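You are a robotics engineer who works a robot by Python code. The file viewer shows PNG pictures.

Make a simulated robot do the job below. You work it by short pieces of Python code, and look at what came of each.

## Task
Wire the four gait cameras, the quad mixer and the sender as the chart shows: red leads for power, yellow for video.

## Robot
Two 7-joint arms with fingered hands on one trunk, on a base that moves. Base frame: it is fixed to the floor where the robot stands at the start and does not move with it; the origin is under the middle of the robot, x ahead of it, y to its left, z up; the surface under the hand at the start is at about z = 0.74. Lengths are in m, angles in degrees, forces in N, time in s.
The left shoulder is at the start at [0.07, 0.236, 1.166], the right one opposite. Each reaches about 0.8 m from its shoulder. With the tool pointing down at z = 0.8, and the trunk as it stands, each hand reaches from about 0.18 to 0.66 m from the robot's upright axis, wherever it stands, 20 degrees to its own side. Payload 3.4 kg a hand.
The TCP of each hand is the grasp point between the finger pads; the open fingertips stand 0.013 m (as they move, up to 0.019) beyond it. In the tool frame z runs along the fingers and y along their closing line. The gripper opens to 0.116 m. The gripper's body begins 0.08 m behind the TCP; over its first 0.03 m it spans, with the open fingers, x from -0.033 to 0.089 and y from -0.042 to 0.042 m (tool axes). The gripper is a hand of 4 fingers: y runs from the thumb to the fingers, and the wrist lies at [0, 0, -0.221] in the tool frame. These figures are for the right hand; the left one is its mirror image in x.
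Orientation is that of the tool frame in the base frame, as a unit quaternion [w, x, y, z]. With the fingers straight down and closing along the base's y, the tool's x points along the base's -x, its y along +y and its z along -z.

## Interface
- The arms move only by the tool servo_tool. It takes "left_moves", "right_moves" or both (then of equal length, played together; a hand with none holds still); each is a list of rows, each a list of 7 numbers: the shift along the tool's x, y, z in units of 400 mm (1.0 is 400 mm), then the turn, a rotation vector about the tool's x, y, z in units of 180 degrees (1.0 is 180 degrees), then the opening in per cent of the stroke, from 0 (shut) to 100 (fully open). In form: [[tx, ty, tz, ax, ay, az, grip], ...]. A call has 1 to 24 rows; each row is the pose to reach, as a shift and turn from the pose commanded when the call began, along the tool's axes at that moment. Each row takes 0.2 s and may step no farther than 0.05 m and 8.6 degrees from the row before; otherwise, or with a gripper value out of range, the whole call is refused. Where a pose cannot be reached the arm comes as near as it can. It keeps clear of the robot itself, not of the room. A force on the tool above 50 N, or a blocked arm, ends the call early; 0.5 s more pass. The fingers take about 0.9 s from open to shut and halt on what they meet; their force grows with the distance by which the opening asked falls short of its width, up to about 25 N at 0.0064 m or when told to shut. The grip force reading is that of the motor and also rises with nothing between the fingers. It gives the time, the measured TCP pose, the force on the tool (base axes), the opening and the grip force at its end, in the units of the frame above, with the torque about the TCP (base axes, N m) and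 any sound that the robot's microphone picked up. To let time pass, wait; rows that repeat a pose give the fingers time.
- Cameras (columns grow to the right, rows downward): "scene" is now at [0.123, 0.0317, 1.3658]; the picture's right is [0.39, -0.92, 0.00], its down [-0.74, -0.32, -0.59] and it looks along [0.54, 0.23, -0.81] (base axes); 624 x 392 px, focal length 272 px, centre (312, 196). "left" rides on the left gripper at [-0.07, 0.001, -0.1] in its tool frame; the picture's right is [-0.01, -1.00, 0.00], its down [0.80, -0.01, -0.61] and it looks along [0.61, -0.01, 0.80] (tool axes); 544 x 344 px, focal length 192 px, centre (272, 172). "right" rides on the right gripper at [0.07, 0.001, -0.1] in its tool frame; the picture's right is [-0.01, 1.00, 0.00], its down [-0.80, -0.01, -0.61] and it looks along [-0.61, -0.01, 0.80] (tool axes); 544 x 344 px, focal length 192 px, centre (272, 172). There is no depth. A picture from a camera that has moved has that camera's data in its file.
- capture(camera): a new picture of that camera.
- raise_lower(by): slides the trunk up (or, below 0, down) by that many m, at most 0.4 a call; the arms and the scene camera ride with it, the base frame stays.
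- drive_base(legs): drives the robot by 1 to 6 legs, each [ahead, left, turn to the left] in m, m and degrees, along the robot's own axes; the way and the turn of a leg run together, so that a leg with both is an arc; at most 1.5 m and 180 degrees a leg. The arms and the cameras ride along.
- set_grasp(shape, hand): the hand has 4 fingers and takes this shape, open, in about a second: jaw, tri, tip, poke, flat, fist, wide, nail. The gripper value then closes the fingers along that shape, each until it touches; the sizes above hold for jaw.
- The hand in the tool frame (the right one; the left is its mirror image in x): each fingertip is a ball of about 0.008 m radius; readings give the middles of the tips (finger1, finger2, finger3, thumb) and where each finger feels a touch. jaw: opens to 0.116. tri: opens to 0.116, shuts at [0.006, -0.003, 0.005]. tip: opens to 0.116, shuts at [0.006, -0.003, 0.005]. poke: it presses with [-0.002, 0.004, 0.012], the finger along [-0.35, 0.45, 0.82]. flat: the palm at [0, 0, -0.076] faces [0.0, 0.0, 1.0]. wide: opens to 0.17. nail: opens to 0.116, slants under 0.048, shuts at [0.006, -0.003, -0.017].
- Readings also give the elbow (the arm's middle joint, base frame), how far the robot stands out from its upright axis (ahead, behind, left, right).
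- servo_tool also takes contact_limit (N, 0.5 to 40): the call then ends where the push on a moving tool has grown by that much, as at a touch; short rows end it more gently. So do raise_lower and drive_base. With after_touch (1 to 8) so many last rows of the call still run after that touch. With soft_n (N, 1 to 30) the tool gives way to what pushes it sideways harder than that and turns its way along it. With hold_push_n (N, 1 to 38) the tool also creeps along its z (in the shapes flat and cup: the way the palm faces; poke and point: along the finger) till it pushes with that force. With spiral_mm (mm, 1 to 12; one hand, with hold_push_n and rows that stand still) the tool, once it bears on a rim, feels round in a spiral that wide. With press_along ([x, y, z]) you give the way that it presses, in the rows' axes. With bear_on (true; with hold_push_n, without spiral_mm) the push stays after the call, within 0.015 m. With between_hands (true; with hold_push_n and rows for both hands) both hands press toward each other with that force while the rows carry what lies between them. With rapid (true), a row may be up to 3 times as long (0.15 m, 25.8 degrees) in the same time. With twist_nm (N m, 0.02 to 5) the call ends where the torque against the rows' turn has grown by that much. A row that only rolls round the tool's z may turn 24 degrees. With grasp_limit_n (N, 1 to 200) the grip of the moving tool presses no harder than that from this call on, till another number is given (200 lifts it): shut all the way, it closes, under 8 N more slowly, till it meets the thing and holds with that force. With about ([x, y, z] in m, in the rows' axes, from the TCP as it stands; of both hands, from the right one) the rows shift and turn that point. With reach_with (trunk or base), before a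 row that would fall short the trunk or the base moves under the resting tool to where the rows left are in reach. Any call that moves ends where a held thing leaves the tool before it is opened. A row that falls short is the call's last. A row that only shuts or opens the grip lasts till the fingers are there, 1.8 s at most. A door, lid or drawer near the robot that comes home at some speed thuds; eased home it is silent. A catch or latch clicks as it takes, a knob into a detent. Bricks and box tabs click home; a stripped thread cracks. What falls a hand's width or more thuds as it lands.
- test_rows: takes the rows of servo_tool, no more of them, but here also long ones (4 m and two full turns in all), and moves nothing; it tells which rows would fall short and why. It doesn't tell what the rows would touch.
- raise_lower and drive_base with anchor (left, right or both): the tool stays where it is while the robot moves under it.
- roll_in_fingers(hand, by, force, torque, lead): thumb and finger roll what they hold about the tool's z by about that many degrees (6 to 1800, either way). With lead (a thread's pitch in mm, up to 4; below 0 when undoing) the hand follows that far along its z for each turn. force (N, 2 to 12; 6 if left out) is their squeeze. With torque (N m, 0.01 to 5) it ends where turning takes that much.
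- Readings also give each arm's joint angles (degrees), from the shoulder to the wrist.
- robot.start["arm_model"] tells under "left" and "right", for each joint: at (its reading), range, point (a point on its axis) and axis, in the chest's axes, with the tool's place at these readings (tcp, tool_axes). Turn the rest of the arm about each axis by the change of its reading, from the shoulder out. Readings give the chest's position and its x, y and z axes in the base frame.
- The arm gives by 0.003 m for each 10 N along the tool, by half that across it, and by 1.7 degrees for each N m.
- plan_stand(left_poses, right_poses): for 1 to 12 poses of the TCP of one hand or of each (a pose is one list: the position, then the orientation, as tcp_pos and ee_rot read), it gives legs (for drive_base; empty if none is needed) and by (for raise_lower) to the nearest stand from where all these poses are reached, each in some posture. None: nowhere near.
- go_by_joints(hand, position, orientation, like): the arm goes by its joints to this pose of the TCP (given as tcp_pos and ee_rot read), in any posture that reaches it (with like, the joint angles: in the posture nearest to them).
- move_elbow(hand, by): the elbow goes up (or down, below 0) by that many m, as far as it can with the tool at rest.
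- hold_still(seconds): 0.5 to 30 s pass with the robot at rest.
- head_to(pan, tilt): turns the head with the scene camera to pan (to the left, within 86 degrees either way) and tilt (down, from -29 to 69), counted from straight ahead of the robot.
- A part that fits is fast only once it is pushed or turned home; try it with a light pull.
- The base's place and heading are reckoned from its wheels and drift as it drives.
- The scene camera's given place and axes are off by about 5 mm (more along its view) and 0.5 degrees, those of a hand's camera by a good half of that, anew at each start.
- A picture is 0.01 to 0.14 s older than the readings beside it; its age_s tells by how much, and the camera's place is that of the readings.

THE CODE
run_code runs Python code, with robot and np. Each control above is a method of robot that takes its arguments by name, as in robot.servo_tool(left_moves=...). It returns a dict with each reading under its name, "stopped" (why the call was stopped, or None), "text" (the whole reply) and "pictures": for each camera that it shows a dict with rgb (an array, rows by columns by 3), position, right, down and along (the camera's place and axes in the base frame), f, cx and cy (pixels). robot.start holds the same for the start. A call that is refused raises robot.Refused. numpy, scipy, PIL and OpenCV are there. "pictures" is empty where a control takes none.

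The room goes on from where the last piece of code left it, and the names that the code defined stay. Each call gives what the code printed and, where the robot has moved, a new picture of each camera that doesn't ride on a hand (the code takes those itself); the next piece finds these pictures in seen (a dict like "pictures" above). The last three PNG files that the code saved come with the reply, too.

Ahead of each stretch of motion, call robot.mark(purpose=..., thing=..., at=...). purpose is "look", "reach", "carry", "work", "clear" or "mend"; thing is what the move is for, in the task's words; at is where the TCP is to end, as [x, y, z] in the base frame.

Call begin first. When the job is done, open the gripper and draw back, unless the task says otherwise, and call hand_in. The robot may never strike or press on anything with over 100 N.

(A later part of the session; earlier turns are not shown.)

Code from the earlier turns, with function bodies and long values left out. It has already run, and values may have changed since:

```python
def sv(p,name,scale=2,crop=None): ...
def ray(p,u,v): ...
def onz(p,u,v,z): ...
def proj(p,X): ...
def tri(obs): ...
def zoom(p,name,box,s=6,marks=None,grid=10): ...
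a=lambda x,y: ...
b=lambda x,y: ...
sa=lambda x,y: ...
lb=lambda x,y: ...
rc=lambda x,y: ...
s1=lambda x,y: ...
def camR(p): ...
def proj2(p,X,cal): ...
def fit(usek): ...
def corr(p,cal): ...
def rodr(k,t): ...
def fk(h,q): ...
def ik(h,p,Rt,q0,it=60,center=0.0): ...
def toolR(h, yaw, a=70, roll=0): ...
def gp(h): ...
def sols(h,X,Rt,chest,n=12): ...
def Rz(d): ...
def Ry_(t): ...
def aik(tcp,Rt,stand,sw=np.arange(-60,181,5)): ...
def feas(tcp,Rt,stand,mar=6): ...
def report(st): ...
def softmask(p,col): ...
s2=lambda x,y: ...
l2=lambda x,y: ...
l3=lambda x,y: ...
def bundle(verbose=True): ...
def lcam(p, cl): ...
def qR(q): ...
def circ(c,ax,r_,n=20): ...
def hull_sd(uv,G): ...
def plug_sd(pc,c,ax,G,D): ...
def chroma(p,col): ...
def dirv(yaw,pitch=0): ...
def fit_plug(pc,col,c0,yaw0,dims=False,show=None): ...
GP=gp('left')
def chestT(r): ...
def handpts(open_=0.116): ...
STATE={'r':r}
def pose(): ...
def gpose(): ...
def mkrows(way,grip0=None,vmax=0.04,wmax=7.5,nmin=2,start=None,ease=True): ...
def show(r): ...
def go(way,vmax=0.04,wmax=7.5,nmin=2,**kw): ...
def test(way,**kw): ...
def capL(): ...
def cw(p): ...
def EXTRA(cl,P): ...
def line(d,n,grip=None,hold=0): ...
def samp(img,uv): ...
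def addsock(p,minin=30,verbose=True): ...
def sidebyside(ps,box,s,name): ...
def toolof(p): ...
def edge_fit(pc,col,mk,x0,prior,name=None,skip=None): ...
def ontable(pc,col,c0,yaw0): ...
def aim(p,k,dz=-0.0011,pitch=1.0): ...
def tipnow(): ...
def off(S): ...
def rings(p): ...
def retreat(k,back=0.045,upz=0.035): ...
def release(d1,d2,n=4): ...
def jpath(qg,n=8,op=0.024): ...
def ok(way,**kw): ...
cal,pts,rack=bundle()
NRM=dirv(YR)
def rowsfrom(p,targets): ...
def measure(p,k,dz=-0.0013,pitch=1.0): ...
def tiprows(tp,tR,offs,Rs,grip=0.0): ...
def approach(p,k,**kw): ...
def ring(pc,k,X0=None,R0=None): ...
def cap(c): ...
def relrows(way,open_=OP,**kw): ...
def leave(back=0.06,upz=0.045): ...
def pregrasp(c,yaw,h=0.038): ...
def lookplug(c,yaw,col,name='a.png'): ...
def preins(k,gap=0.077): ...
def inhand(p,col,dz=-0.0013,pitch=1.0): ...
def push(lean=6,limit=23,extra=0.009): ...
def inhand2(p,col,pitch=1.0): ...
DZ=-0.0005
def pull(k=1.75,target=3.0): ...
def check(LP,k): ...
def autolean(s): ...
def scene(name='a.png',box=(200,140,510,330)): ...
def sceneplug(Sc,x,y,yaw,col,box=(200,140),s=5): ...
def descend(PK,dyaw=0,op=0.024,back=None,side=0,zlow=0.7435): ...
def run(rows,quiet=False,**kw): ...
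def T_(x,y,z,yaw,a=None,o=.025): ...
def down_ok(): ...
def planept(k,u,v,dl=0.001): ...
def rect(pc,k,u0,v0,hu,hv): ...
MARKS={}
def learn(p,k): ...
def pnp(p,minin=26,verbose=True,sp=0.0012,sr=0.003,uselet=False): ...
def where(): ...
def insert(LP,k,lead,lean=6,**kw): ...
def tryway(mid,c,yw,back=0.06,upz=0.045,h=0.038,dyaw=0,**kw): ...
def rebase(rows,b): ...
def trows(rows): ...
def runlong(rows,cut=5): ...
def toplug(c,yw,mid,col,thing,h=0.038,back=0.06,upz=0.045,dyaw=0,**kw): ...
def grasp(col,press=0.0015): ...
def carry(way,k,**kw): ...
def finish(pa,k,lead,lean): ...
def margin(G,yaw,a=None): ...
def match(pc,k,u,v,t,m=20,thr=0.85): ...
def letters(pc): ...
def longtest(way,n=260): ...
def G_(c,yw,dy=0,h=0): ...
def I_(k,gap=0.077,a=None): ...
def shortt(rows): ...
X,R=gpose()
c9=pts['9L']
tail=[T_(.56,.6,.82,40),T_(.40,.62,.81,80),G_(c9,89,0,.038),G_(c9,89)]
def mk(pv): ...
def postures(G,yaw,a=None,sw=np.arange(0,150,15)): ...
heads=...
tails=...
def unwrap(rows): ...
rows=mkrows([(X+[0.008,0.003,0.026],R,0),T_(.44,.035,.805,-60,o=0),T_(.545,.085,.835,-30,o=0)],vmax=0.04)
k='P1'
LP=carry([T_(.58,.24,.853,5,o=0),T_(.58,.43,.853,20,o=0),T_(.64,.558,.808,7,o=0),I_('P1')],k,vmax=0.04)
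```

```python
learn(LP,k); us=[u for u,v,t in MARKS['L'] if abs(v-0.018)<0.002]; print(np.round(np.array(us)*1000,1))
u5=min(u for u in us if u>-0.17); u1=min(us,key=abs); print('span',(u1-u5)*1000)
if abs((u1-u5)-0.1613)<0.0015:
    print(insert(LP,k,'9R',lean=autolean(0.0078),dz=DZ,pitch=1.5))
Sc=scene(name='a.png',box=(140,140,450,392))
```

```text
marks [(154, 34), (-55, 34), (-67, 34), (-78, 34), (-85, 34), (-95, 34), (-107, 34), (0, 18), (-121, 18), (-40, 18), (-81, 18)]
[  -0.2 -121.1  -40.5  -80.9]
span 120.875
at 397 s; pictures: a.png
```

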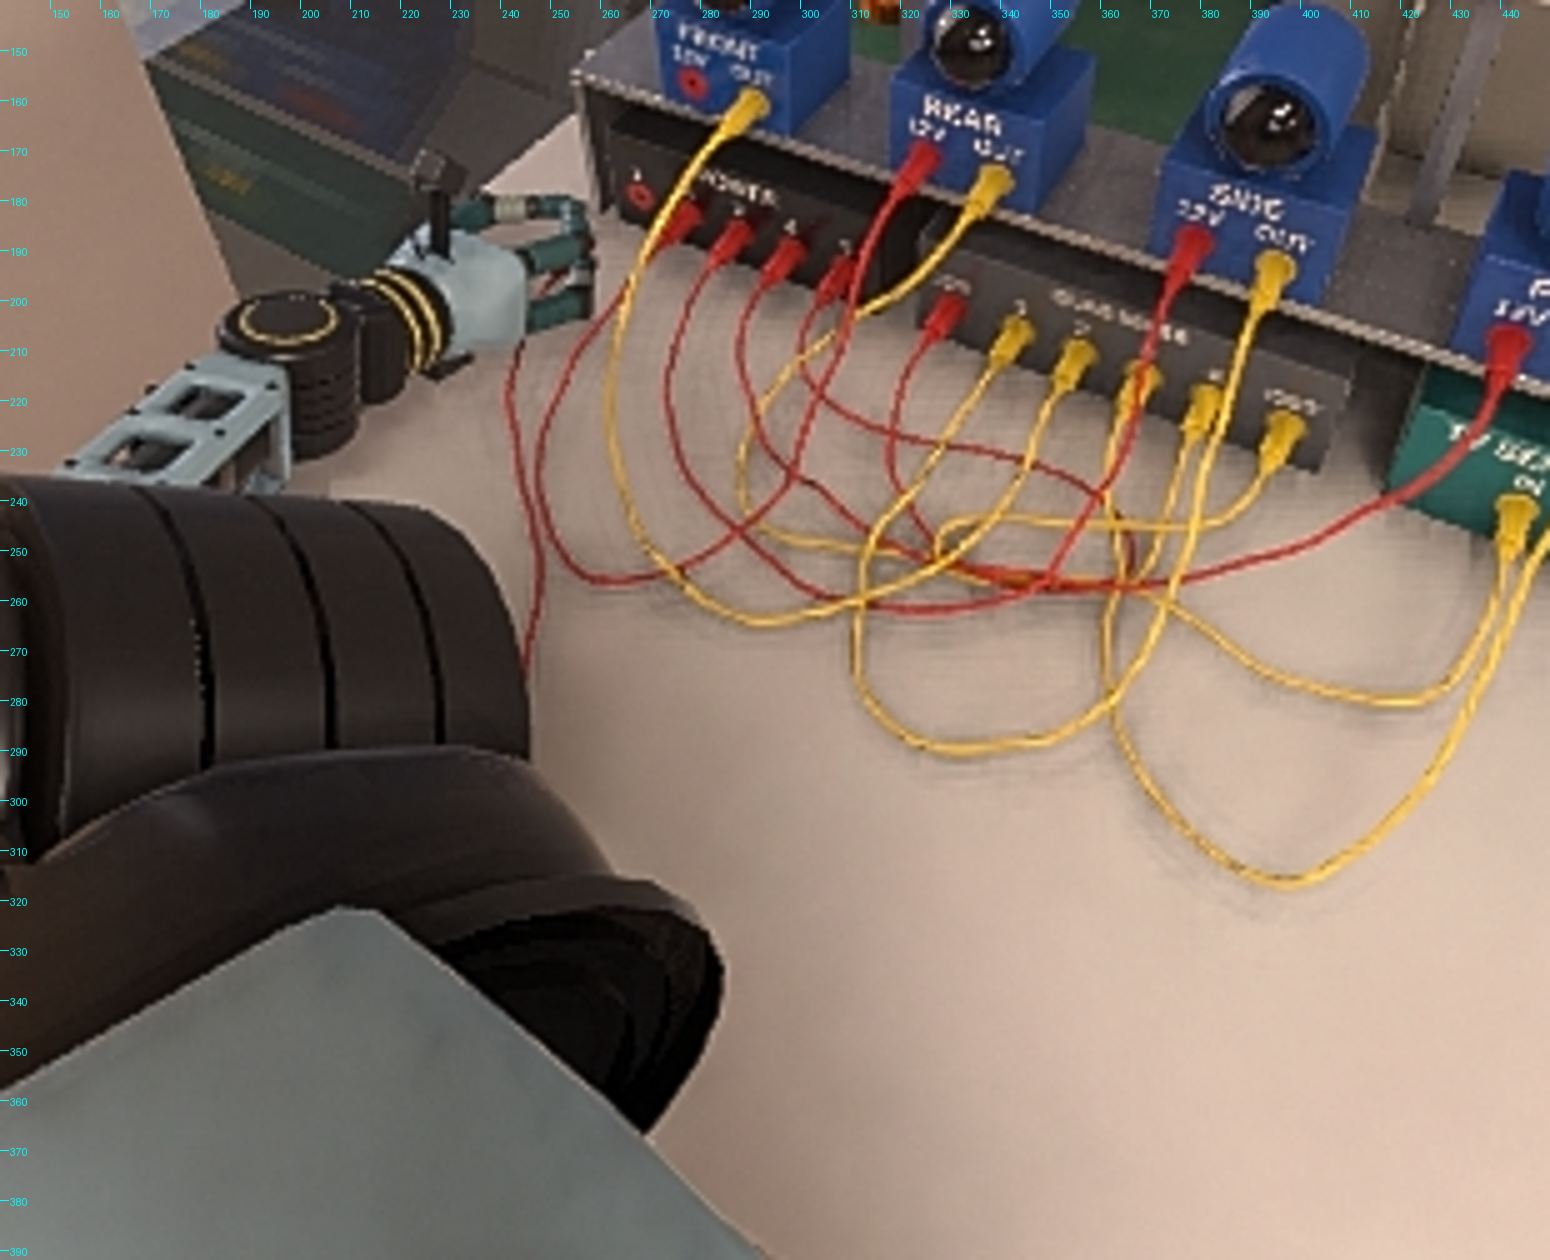

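```python
print(insert(LP,k,'9R',lean=autolean(0.0078),dz=DZ,pitch=1.5))
Sc=scene(name='a.png',box=(140,140,450,392))
```

```text
marks [(154, 34), (-55, 34), (-67, 34), (-78, 34), (-85, 34), (-95, 34), (-107, 34), (0, 18), (-121, 18), (-40, 18), (-81, 18)]
pnp ['P1', '11 letters'] dpos [0.213  1.582  0.1026] drot [0.0592 0.0012 0.051 ] rms sig 0.08
inhand s,y,yaw [ 8.137  -1.6366  1.4694] {'n': 27, 'rms': 0.25, 'side': -0.3, 'nfront': 9, 'rel': -0.22} own [-0.   -0.02  0.02] | tip->socket [46.7412 -2.9396  0.0855] plug yaw -1.0 pitch 1.7
stop None | G [0.7391 0.5617 0.7716] yaw -4.7 a 73.1 F [-0.7, 0.1, 0.7]  open 0.0028 gf 24.8 q [-31.1, 41.3, 41.0, 67.8, 135.2, -20.5, 1.3] elb [0.256, 0.4741, 0.9546] t 398.2
    left_touch [None, [0.0195, 0.0054, 0.005], [0.0187, -0.0094, 0.0052], None]
pnp ['9 letters'] dpos [ 0.3779  1.3598 -0.1017] drot [0.1043 0.0036 0.0103] rms sig 0.22
   tip->socket [ 3.9361 -0.3574 -1.0707]
stop None | G [0.7541 0.5604 0.7701] yaw -4.9 a 74.2 F [-18.5, 0.2, 1.9] [-17.2, -0.1, 1.27] open 0.0025 gf 25.1 q [-24.4, 41.8, 39.5, 62.0, 134.4, -22.9, -1.5] elb [0.2775, 0.4656, 0.9494] t 400.4
    left_touch [None, [0.0198, 0.0057, 0.0046], [0.0186, -0.0088, 0.0058], None]
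    heard snap
   moment [0.02, 0.33, -0.07]
pnp ['8 letters'] dpos [ 0.3596  2.1865 -0.9422] drot [ 0.109   0.0202 -0.0097] rms sig 0.45
   tip->socket [-10.8754  -0.2209  -0.0241]
stop None | G [0.7519 0.5595 0.7697] yaw -4.9 a 75.0 F [4.0, 1.6, 1.4] [2.4, 0.96, 1.87] open 0.0029 gf 24.8 q [-25.5, 40.4, 41.1, 63.9, 134.3, -22.9, -2.2] elb [0.2675, 0.4631, 0.9425] t 401.2
    left_touch [None, [0.0191, 0.0051, 0.0053], [0.0198, -0.0095, 0.0056], None]
PULL 3.909442697021624
pnp ['8 letters'] dpos [-0.7481  0.9555 -1.0138] drot [ 0.009   0.0658 -0.0279] rms sig 0.31
   tip->socket [-9.2468  0.225  -0.6097]
True
at 401 s; pictures: scene, b.png, a.png
```

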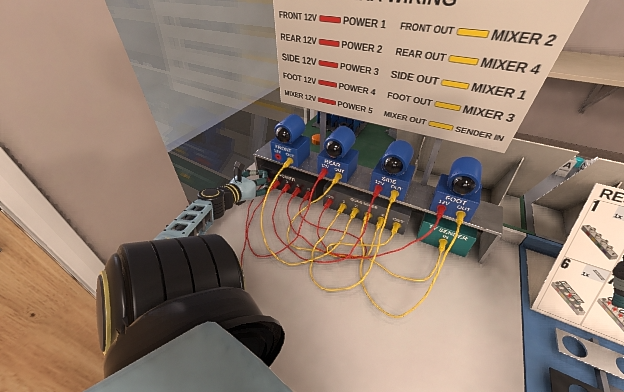

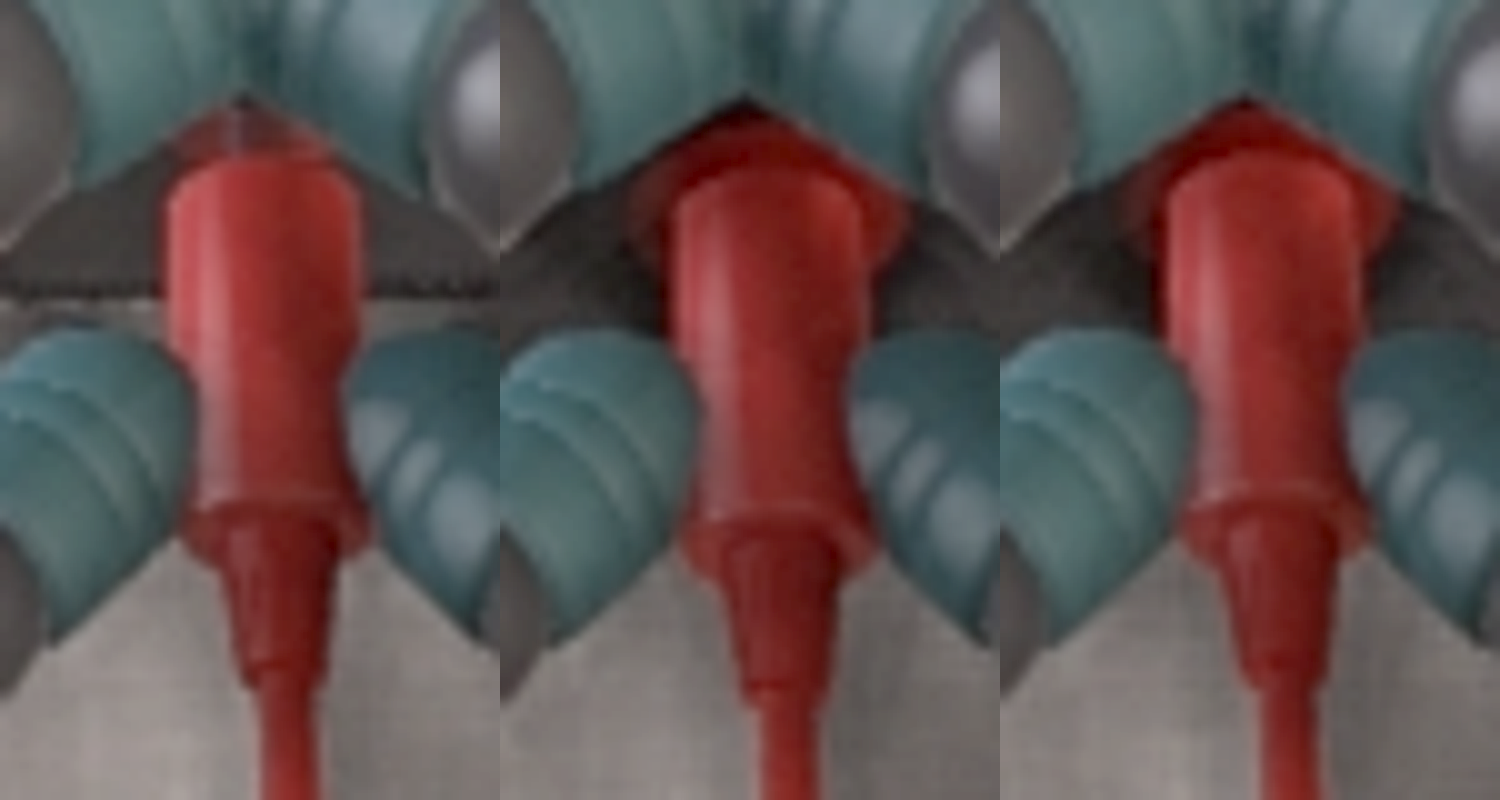

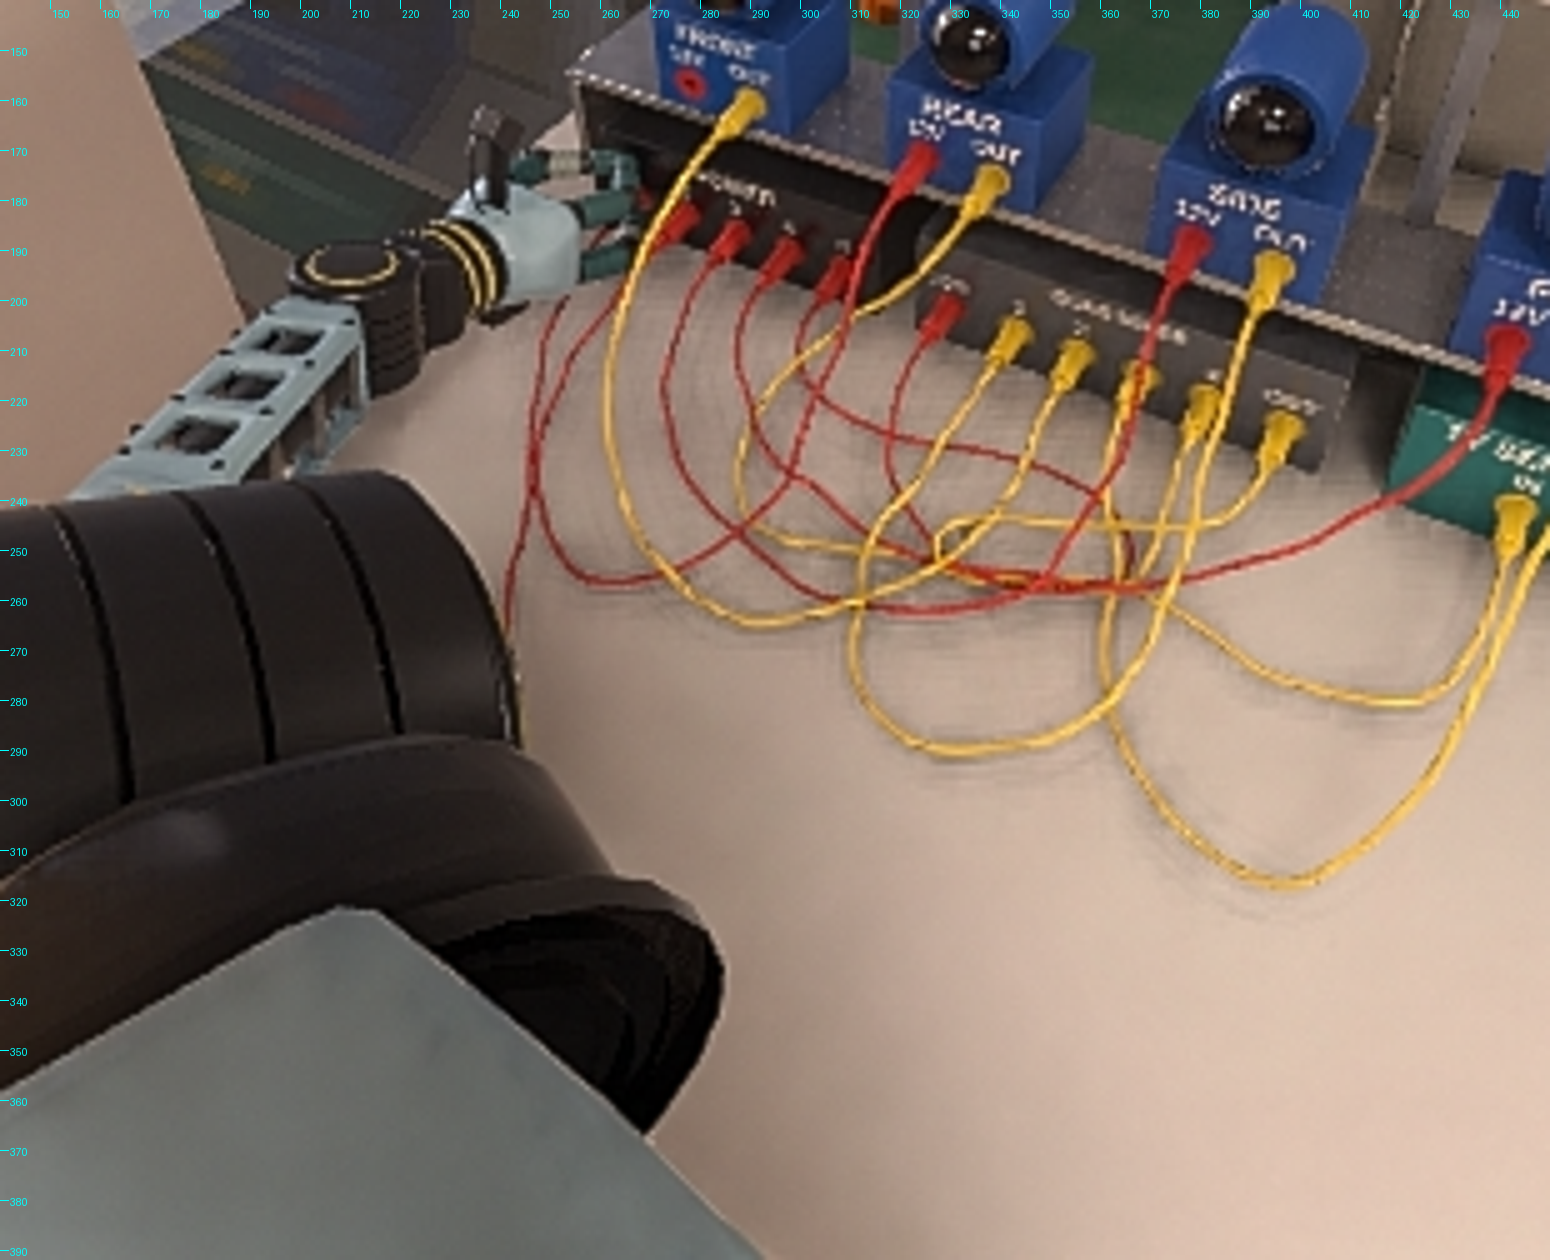

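```python
c,yw=pts['9L']+[0.003,-0.005,0],89
for mid in ([T_(.57,.585,.825,35,77),T_(.41,.61,.812,78)],[T_(.60,.56,.83,10,85),T_(.52,.58,.83,45,85),T_(.40,.61,.812,80)]):
    way=leave(0.06,0.035)+mid+[G_(c,yw,0,0.045)]
    if trows(relrows(way)):
        try: PK=toplug(c,yw,mid,'r','red lead for FRONT 12V',h=0.045,upz=0.035)
        except Exception as e: print('fit failed',e); zoom(capL(),'a.png',(0,0,544,344),3)
        break
```

```text
18 every row is in reach
18 every row is in reach
stop None | G [0.3342 0.6128 0.792 ] yaw 88.9 a 73.0 F [-0.4, 0.3, -0.7]  open 0.0251 gf 0.1 q [-49.7, -12.9, 44.0, 128.2, 131.4, 75.5, 3.2] elb [0.043, 0.3277, 0.9374] t 405.3
plug [0.3331 0.6099 0.745 ] 70.0 {'n': 41, 'rms': 0.11, 'side': 0.0, 'nfront': 9, 'rel': -0.17} | coarse [0.3331 0.6093 0.745 ] 70.2 G [0.3361 0.613  0.7906]
at 405 s; pictures: scene, a.png
```

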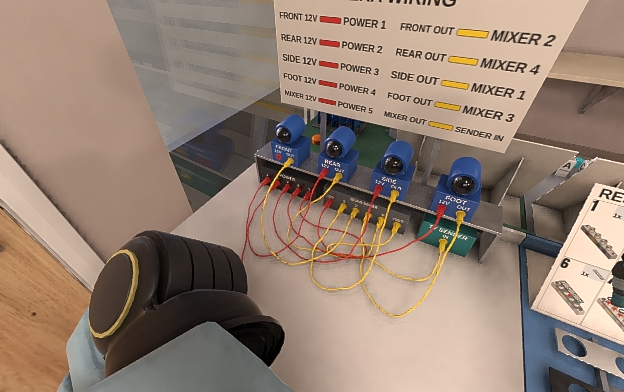

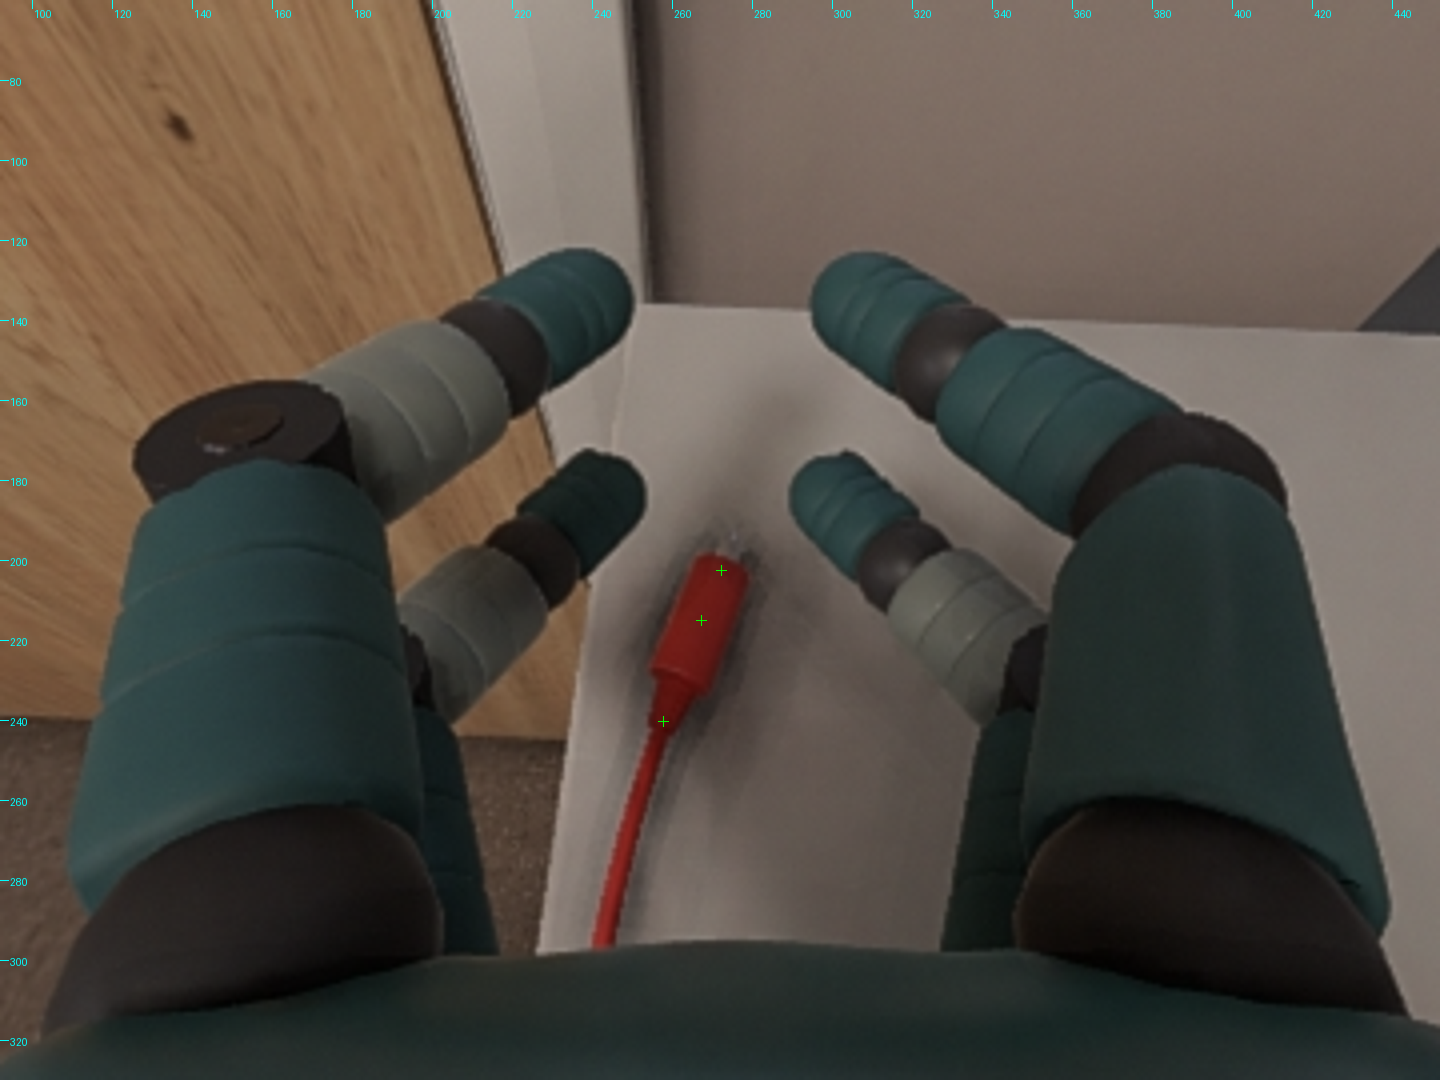

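```python
p,c,yw=PK
if trows(mkrows([G_(c,yw,8,0.015),G_(c,yw,8,0)])):
    r=descend(PK,dyaw=8,op=0.0225)
    if down_ok(): print(grasp('r'))
    zoom(capL(),'a.png',(92,60,452,330),3)
    X,R=gpose(); k='FRONT12'
    cands=[[T_(.48,.59,.82,50,o=0),T_(.64,.535,.878,12,o=0)],[T_(.50,.58,.82,55,o=0),T_(.65,.53,.878,20,o=0)],[T_(.48,.59,.82,45,80,o=0),T_(.64,.535,.878,8,82,o=0)]]
    for m in cands:
        way=[(X+[0.008,0,0.026],R,0)]+m+[I_(k)]
        print(shortt(mkrows(way)),'|',shortt(mkrows(way+[I_(k,0.035),I_(k,0.016,79)])))
```

```text
3 every row is in reach
stop stopped in row 10 (left hand): the force on the tool changed by as much as was asked; the commanded pose now lies on the row's line, as far along as the tool got | G [0.3297 0.6013 0.7469] yaw 78.0 a 73.2 F [-0.1, 0.9, 2.3]  open 0.0226 gf 0.1 q [-58.1, -13.1, 35.5, 122.1, 124.0, 64.1, 16.3] elb [0.016, 0.3332, 0.9657] t 409.0
    left_touch [None, [0.0261, 0.0195, 0.007], [0.0241, -0.0198, 0.0107], None]
    stopped in row 10 (left hand) the force on the tool changed by as much as was asked; the commanded pose now lies on the row's line, as far along as the tool got
stop None | G [0.3301 0.6013 0.7469] yaw 77.8 a 73.4 F [1.5, -0.7, 4.4]  open 0.0019 gf 25.0 q [-58.1, -13.1, 35.6, 122.0, 123.9, 64.0, 16.7] elb [0.016, 0.3332, 0.9657] t 410.7
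    left_touch [None, [0.019, 0.0048, 0.0033], [0.0196, -0.0098, 0.0066], None]
   tips [[-0.0192, 0.0043, 0.0042], [0.0189, 0.01, 0.0046], [0.0186, -0.0131, 0.0045], [-0.0185, -0.0054, 0.0025]]
   inhand [ 8.5663 -1.5527 -0.2179] {'n': 29, 'rms': 0.1, 'side': -0.07, 'nfront': 9, 'rel': -0.1} [ 7.51 -1.52 -0.31  0.72  0.01]
True
left hand would fall short: row 10, 11, 12, 13 (row 10: joint 1, 5 at its end (1 is at the shoulder); short by 0.032 m and 8. | left hand would fall short: row 10, 11, 12, 13 (row 10: joint 1, 5 at its end (1 is at the shoulder); short by 0.032 m and 7.
left hand would fall short: row 11, 12, 13, 14 (row 11: joint 1, 5 at its end (1 is at the shoulder); short by 0.01 m and 4.0 | left hand would fall short: row 11, 12, 13, 14 (row 11: joint 1, 5 at its end (1 is at the shoulder); short by 0.009 m and 4.
left hand would fall short: row 13 (row 13: joint 1, 5 at its end (1 is at the shoulder); short by 0.013 m and 4.0 degrees; a | left hand would fall short: row 12, 13 (row 12: joint 1, 5 at its end (1 is at the shoulder); short by 0.004 m and 1.0 degree
at 411 s; pictures: scene, a.png
```

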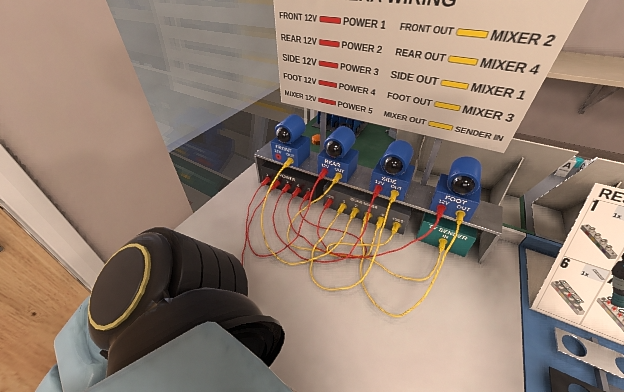

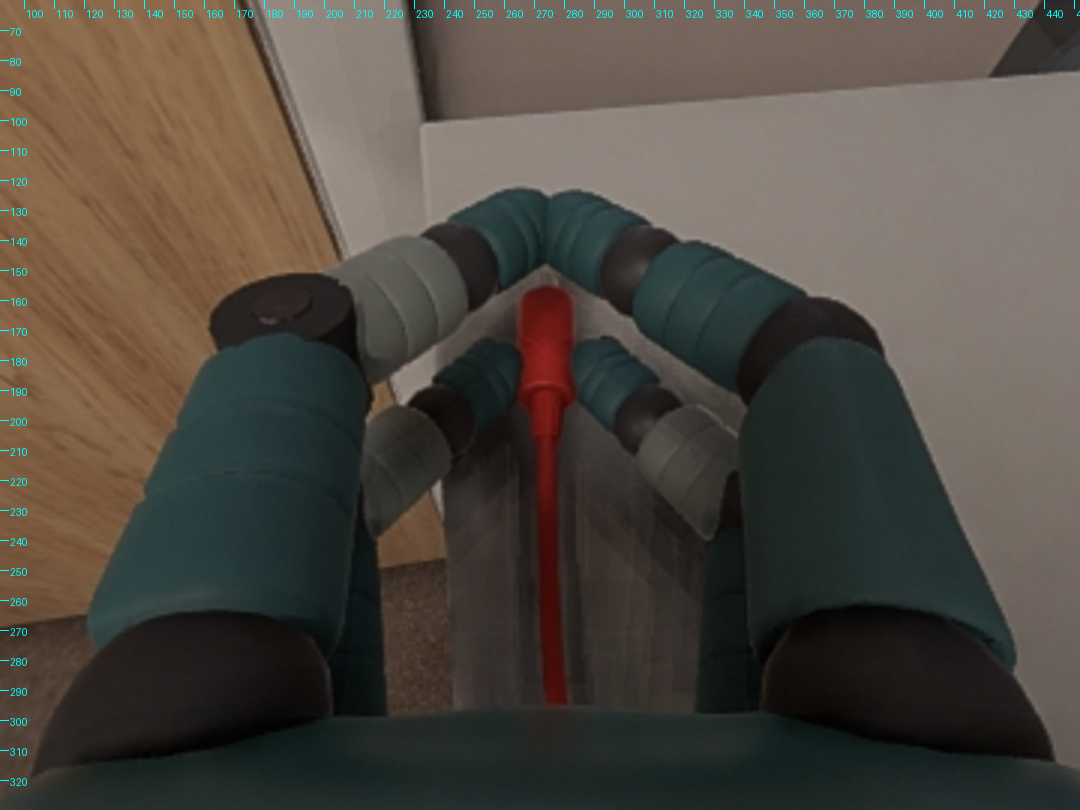

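```python
cands=[[T_(.50,.59,.80,40,o=0),T_(.645,.56,.805,-3,o=0),T_(.675,.53,.865,-3,o=0)],
       [T_(.52,.60,.80,40,o=0),T_(.66,.57,.82,-3,o=0),T_(.68,.53,.87,-3,o=0)],
       [T_(.52,.60,.80,38,o=0),T_(.66,.57,.82,-8,78,o=0),T_(.68,.53,.87,-5,76,o=0)],
       [T_(.52,.60,.81,38,78,o=0),T_(.665,.555,.85,-3,84,o=0)],
       [T_(.52,.60,.795,38,o=0),T_(.655,.58,.80,-6,o=0),T_(.68,.54,.865,-4,o=0)]]
for m in cands:
    way=[(X+[0.008,0,0.026],R,0)]+m+[I_(k)]
    print(len(mkrows(way)),shortt(mkrows(way)),'|',shortt(mkrows(way+[I_(k,0.035),I_(k,0.016,79)])))
```

```text
16 every row is in reach | left hand would fall short: row 14 (row 14: joint 1 at its end (1 is at the shoulder); short by 0.016 m and 0.0 degrees; anot
15 every row is in reach | every row is in reach
16 left hand would fall short: row 16 (row 16: joint 1 at its end (1 is at the shoulder); short by 0.015 m and 2.0 degrees; anot | every row is in reach
15 every row is in reach | every row is in reach
17 every row is in reach | every row is in reach
at 411 s; pictures: scene
```

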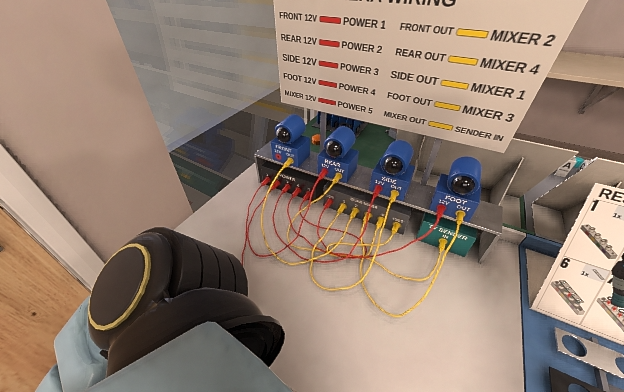

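```python
MARKS.clear()
LP=carry([(X+[0.008,0,0.026],R,0)]+cands[1]+[I_(k)],k,vmax=0.04)
if LP is not None:
    check(LP,k); print(shortt(mkrows([I_(k,0.035),I_(k,0.016,79)],vmax=0.012)))
```

```text
15 every row is in reach
stop None | G [0.6941 0.511  0.8747] yaw -2.8 a 72.6 F [0.3, -0.3, -0.5]  open 0.0018 gf 25.0 q [-55.6, 36.2, 55.0, 105.0, 66.7, -13.0, 83.6] elb [0.1818, 0.5045, 1.0011] t 414.6
    left_touch [None, [0.0196, 0.005, 0.0037], [0.0183, -0.0083, 0.0046], None]
s at grasp 8.57 now 9.04 size fit [ 0.37 -0.82 -0.42  9.66  0.02]
pnp ['FRONT12', '3 letters'] dpos [-0.3676  1.4087  0.4588] drot [ 0.0785 -0.0299  0.0509] rms sig 0.51
inhand s,y,yaw [ 9.0398 -1.5075  1.0302] {'n': 26, 'rms': 0.47, 'side': -0.65, 'nfront': 9, 'rel': 0.04} own [-0.   -0.09 -0.04] | tip->socket [45.498  -2.5603  4.3985] plug yaw -1.5 pitch 0.5
every row is in reach
at 415 s; pictures: scene, a.png, b.png
```

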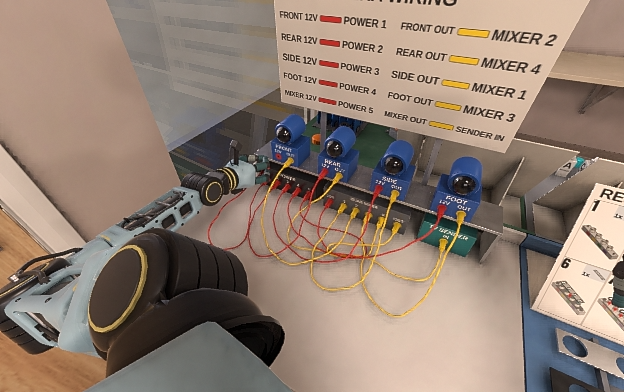

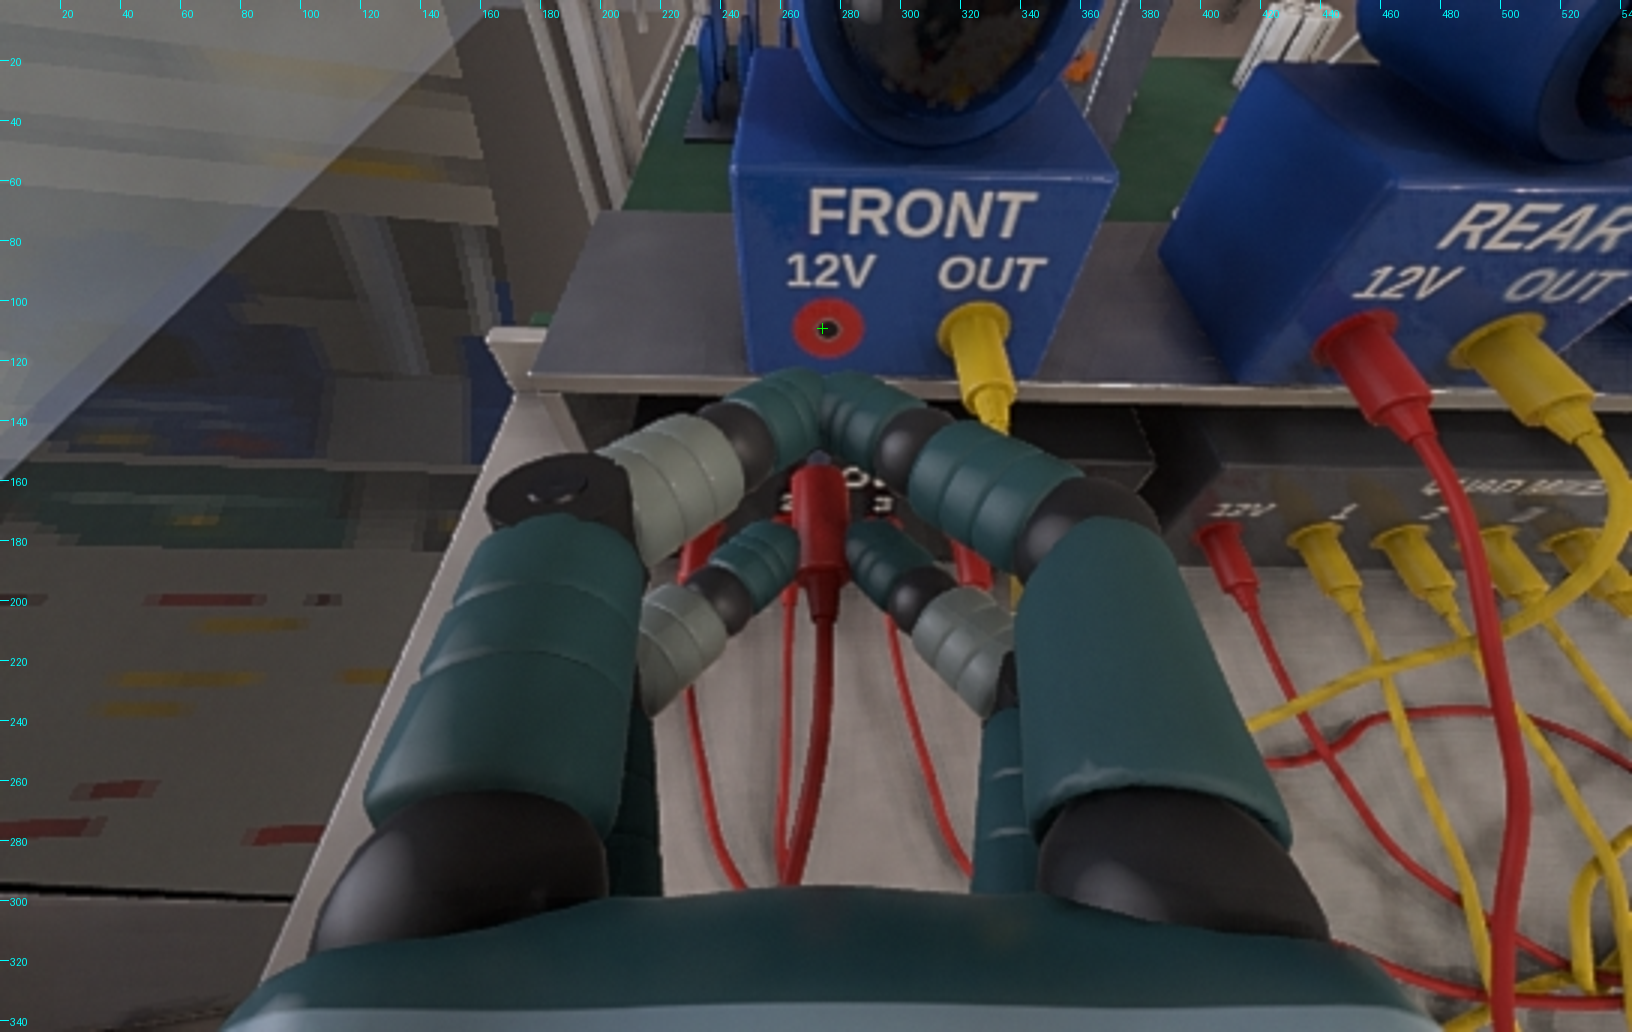

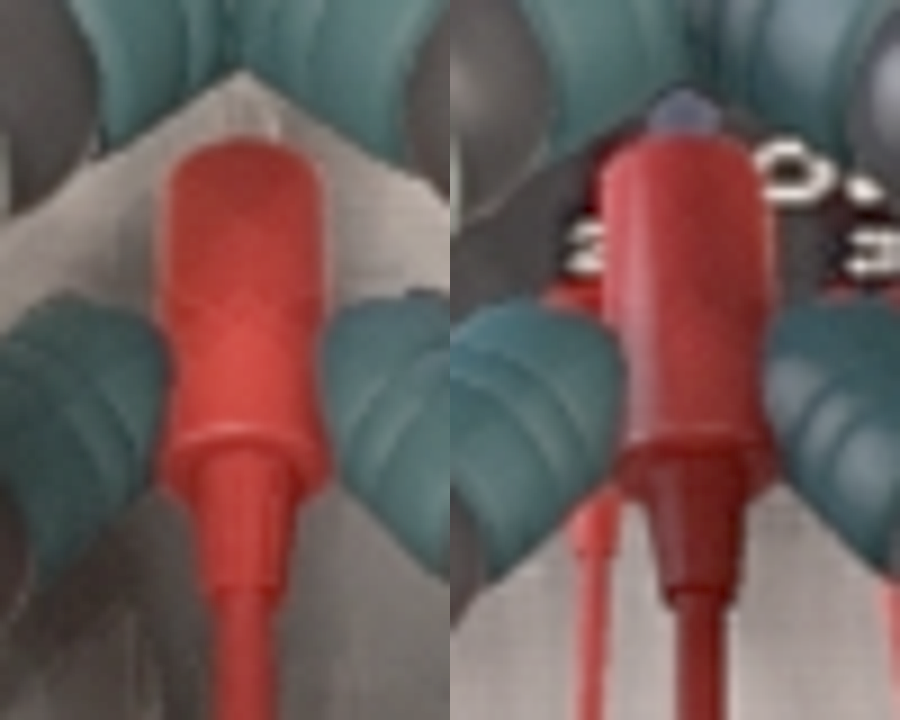

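```python
print(insert(LP,k,'9L',lean=autolean(0.0085),dz=DZ,pitch=1.8))
Sc=scene(name='a.png',box=(200,140,510,392))
```

```text
marks [(1, 33), (-10, 33), (-22, 33), (-35, 33), (-46, 33), (8, 18), (1, 18), (-8, 18), (-35, 18), (-46, 18), (-55, 18), (-153, 18)]
pnp ['FRONT12', '15 letters'] dpos [-0.3718  1.4015  0.4569] drot [ 0.0796 -0.0305  0.0529] rms sig 0.26
inhand s,y,yaw [ 8.8722 -1.4927  1.0749] {'n': 26, 'rms': 0.46, 'side': -0.64, 'nfront': 9, 'rel': 0.06} own [-0.   -0.09 -0.04] | tip->socket [45.6762 -2.5956  3.9607] plug yaw -1.5 pitch 1.3
stop None | G [0.736  0.5078 0.8792] yaw -4.3 a 72.5 F [1.1, 0.0, -0.4]  open 0.0018 gf 25.4 q [-44.9, 40.6, 52.5, 97.4, 72.0, -18.3, 74.9] elb [0.2171, 0.4969, 0.9791] t 415.9
    left_touch [None, [0.0188, 0.0055, 0.0039], [0.0186, -0.0074, 0.005], None]
pnp ['11 letters'] dpos [0.5954 2.1743 0.0927] drot [ 0.1476 -0.009   0.0628] rms sig 0.21
   tip->socket [ 3.7369  0.0254 -0.792 ]
stop None | G [0.7503 0.5072 0.8792] yaw -4.6 a 74.1 F [-19.2, -0.3, 0.7] [-18.34, 0.17, -0.21] open 0.0021 gf 25.6 q [-42.4, 43.5, 49.4, 93.2, 75.2, -15.4, 71.8] elb [0.236, 0.4983, 0.9802] t 418.1
    left_touch [None, [0.02, 0.0052, 0.0038], [0.0182, -0.0097, 0.0049], None]
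    heard snap
   moment [-0.04, 0.24, -0.02]
pnp ['5 letters'] dpos [ 0.2661  1.4071 -0.1069] drot [-0.0293 -0.0137  0.0653] rms sig 0.29
   tip->socket [-10.8416  -0.368   -1.2671]
stop None | G [0.7487 0.507  0.8786] yaw -4.7 a 74.7 F [3.6, 1.3, -0.3] [2.09, 1.07, 1.51] open 0.002 gf 25.2 q [-43.3, 42.1, 50.3, 94.8, 75.4, -14.9, 71.1] elb [0.2329, 0.4964, 0.9785] t 419.0
    left_touch [None, [0.0194, 0.0044, 0.0044], [0.0176, -0.0081, 0.0049], None]
PULL 3.525928882406881
pnp ['5 letters'] dpos [-0.0022  0.6108  0.4682] drot [-0.0034 -0.0223 -0.0201] rms sig 0.33
   tip->socket [-9.5475  0.2339 -1.1336]
True
at 419 s; pictures: scene, b.png, a.png
```

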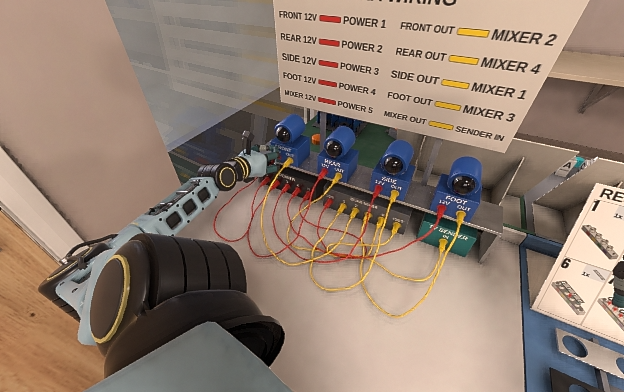

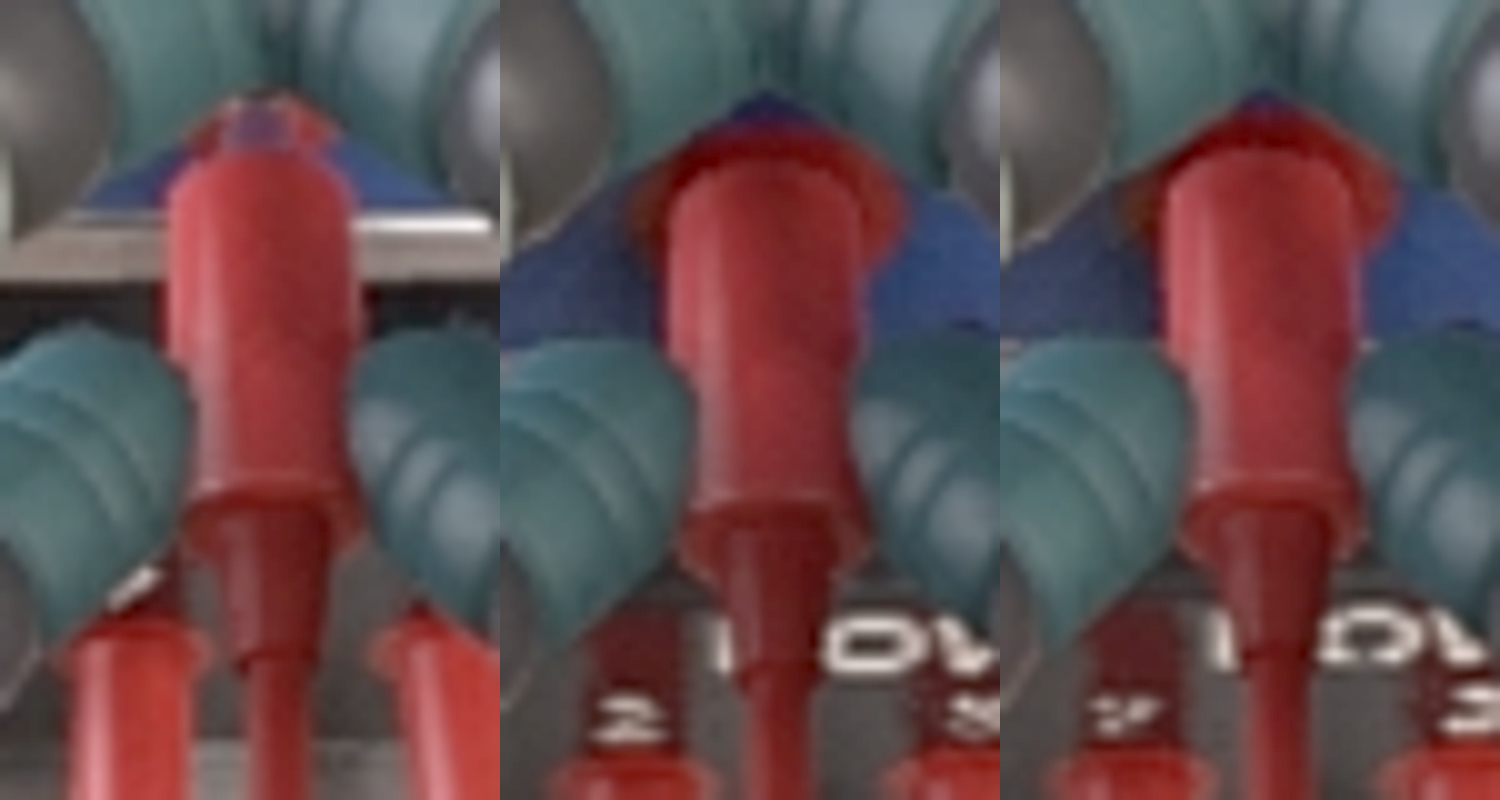

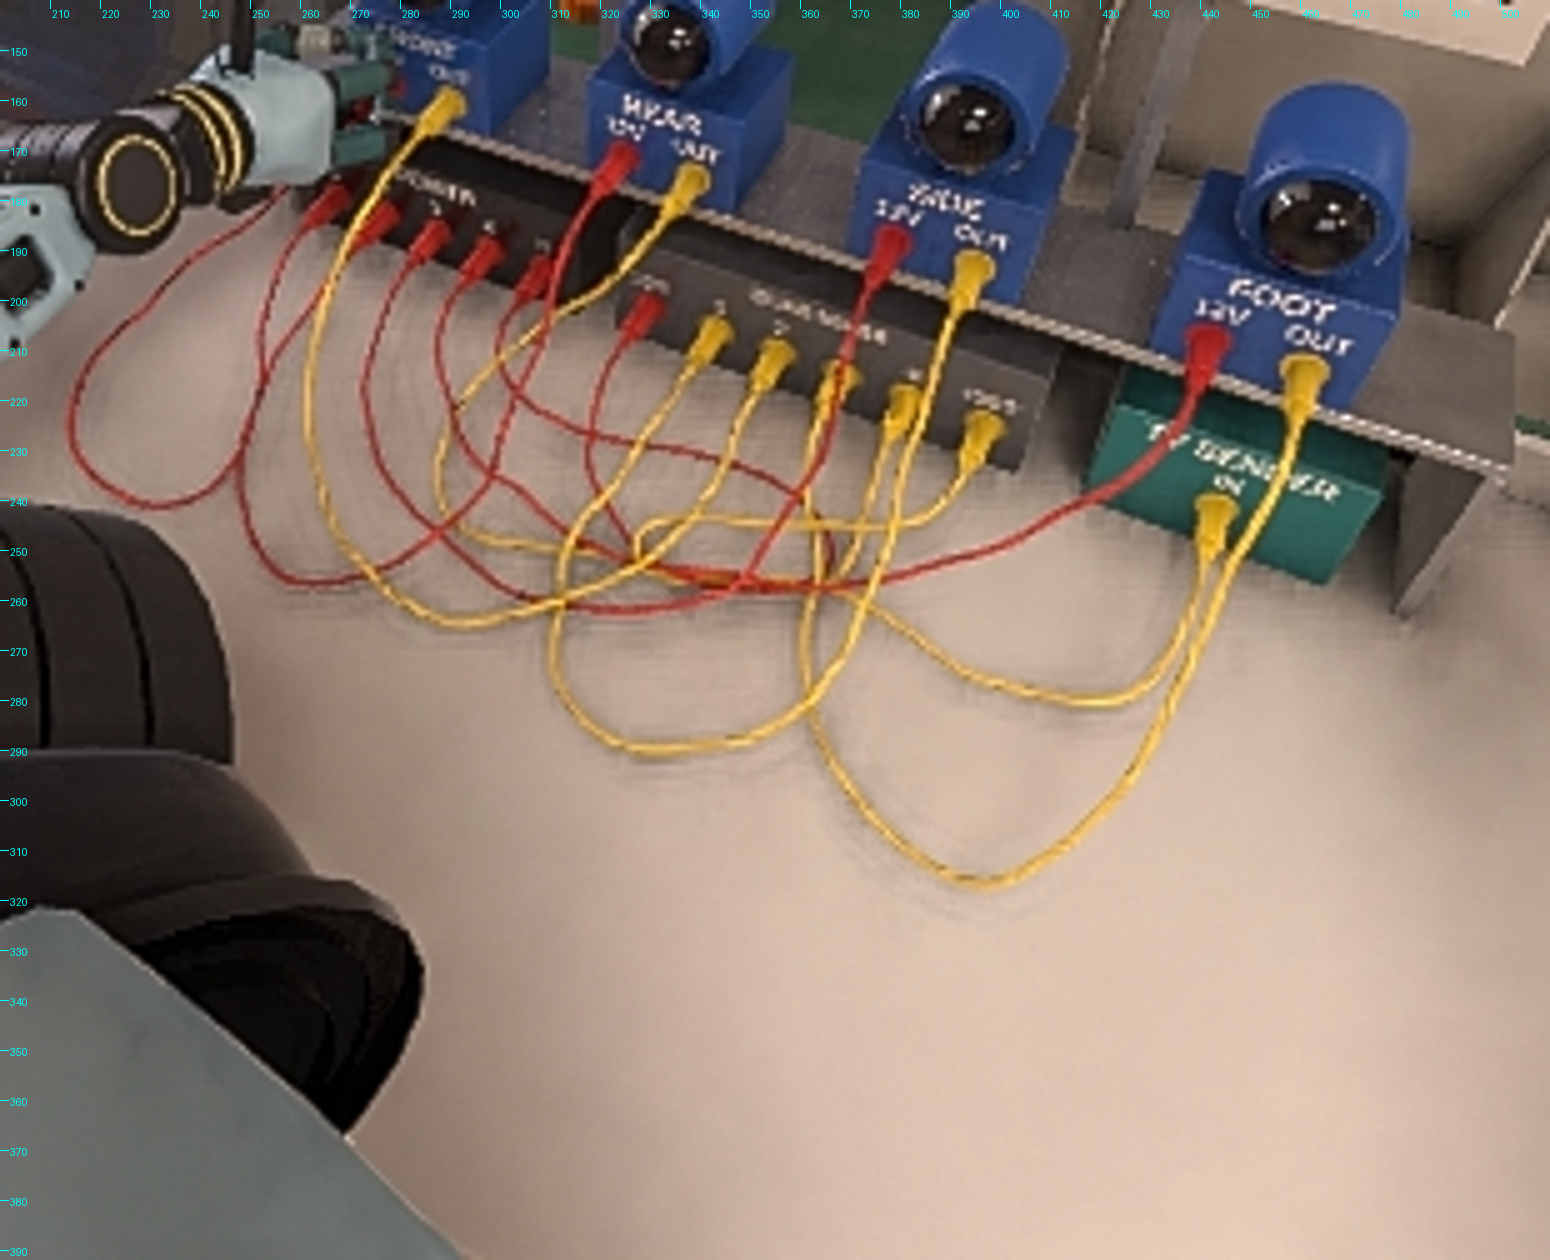

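```python
for end in (T_(.60,.44,.96,-3,68,o=0.11),T_(.61,.47,.96,-3,68,o=0.11),T_(.60,.47,.95,0,73,o=0.11),T_(.62,.50,.95,0,70,o=0.11)):
    way=leave(0.06,0.03)+[end]; rows=relrows(way)
    if trows(rows):
        robot.mark(purpose='clear',thing='red lead in FRONT 12V',at=list(np.array(end[0])-end[1]@GP))
        run(rows); break
PF=capL(); zoom(PF,'a.png',(0,0,544,344),3)
Sc=scene(name='b.png',box=(200,110,510,330))
S=cap('scene'); zoom(S,'c.png',(260,0,600,160),4)
```

```text
8 every row is in reach
stop None | G [0.5991 0.4395 0.9597] yaw -2.5 a 68.1 F [0.8, -0.7, 0.9]  open 0.1097 gf 0.1 q [-48.8, 13.1, 70.2, 139.5, 56.2, -46.0, 90.2] elb [0.1091, 0.4396, 0.9507] t 421.2
at 421 s; pictures: scene, a.png, b.png, c.png
```

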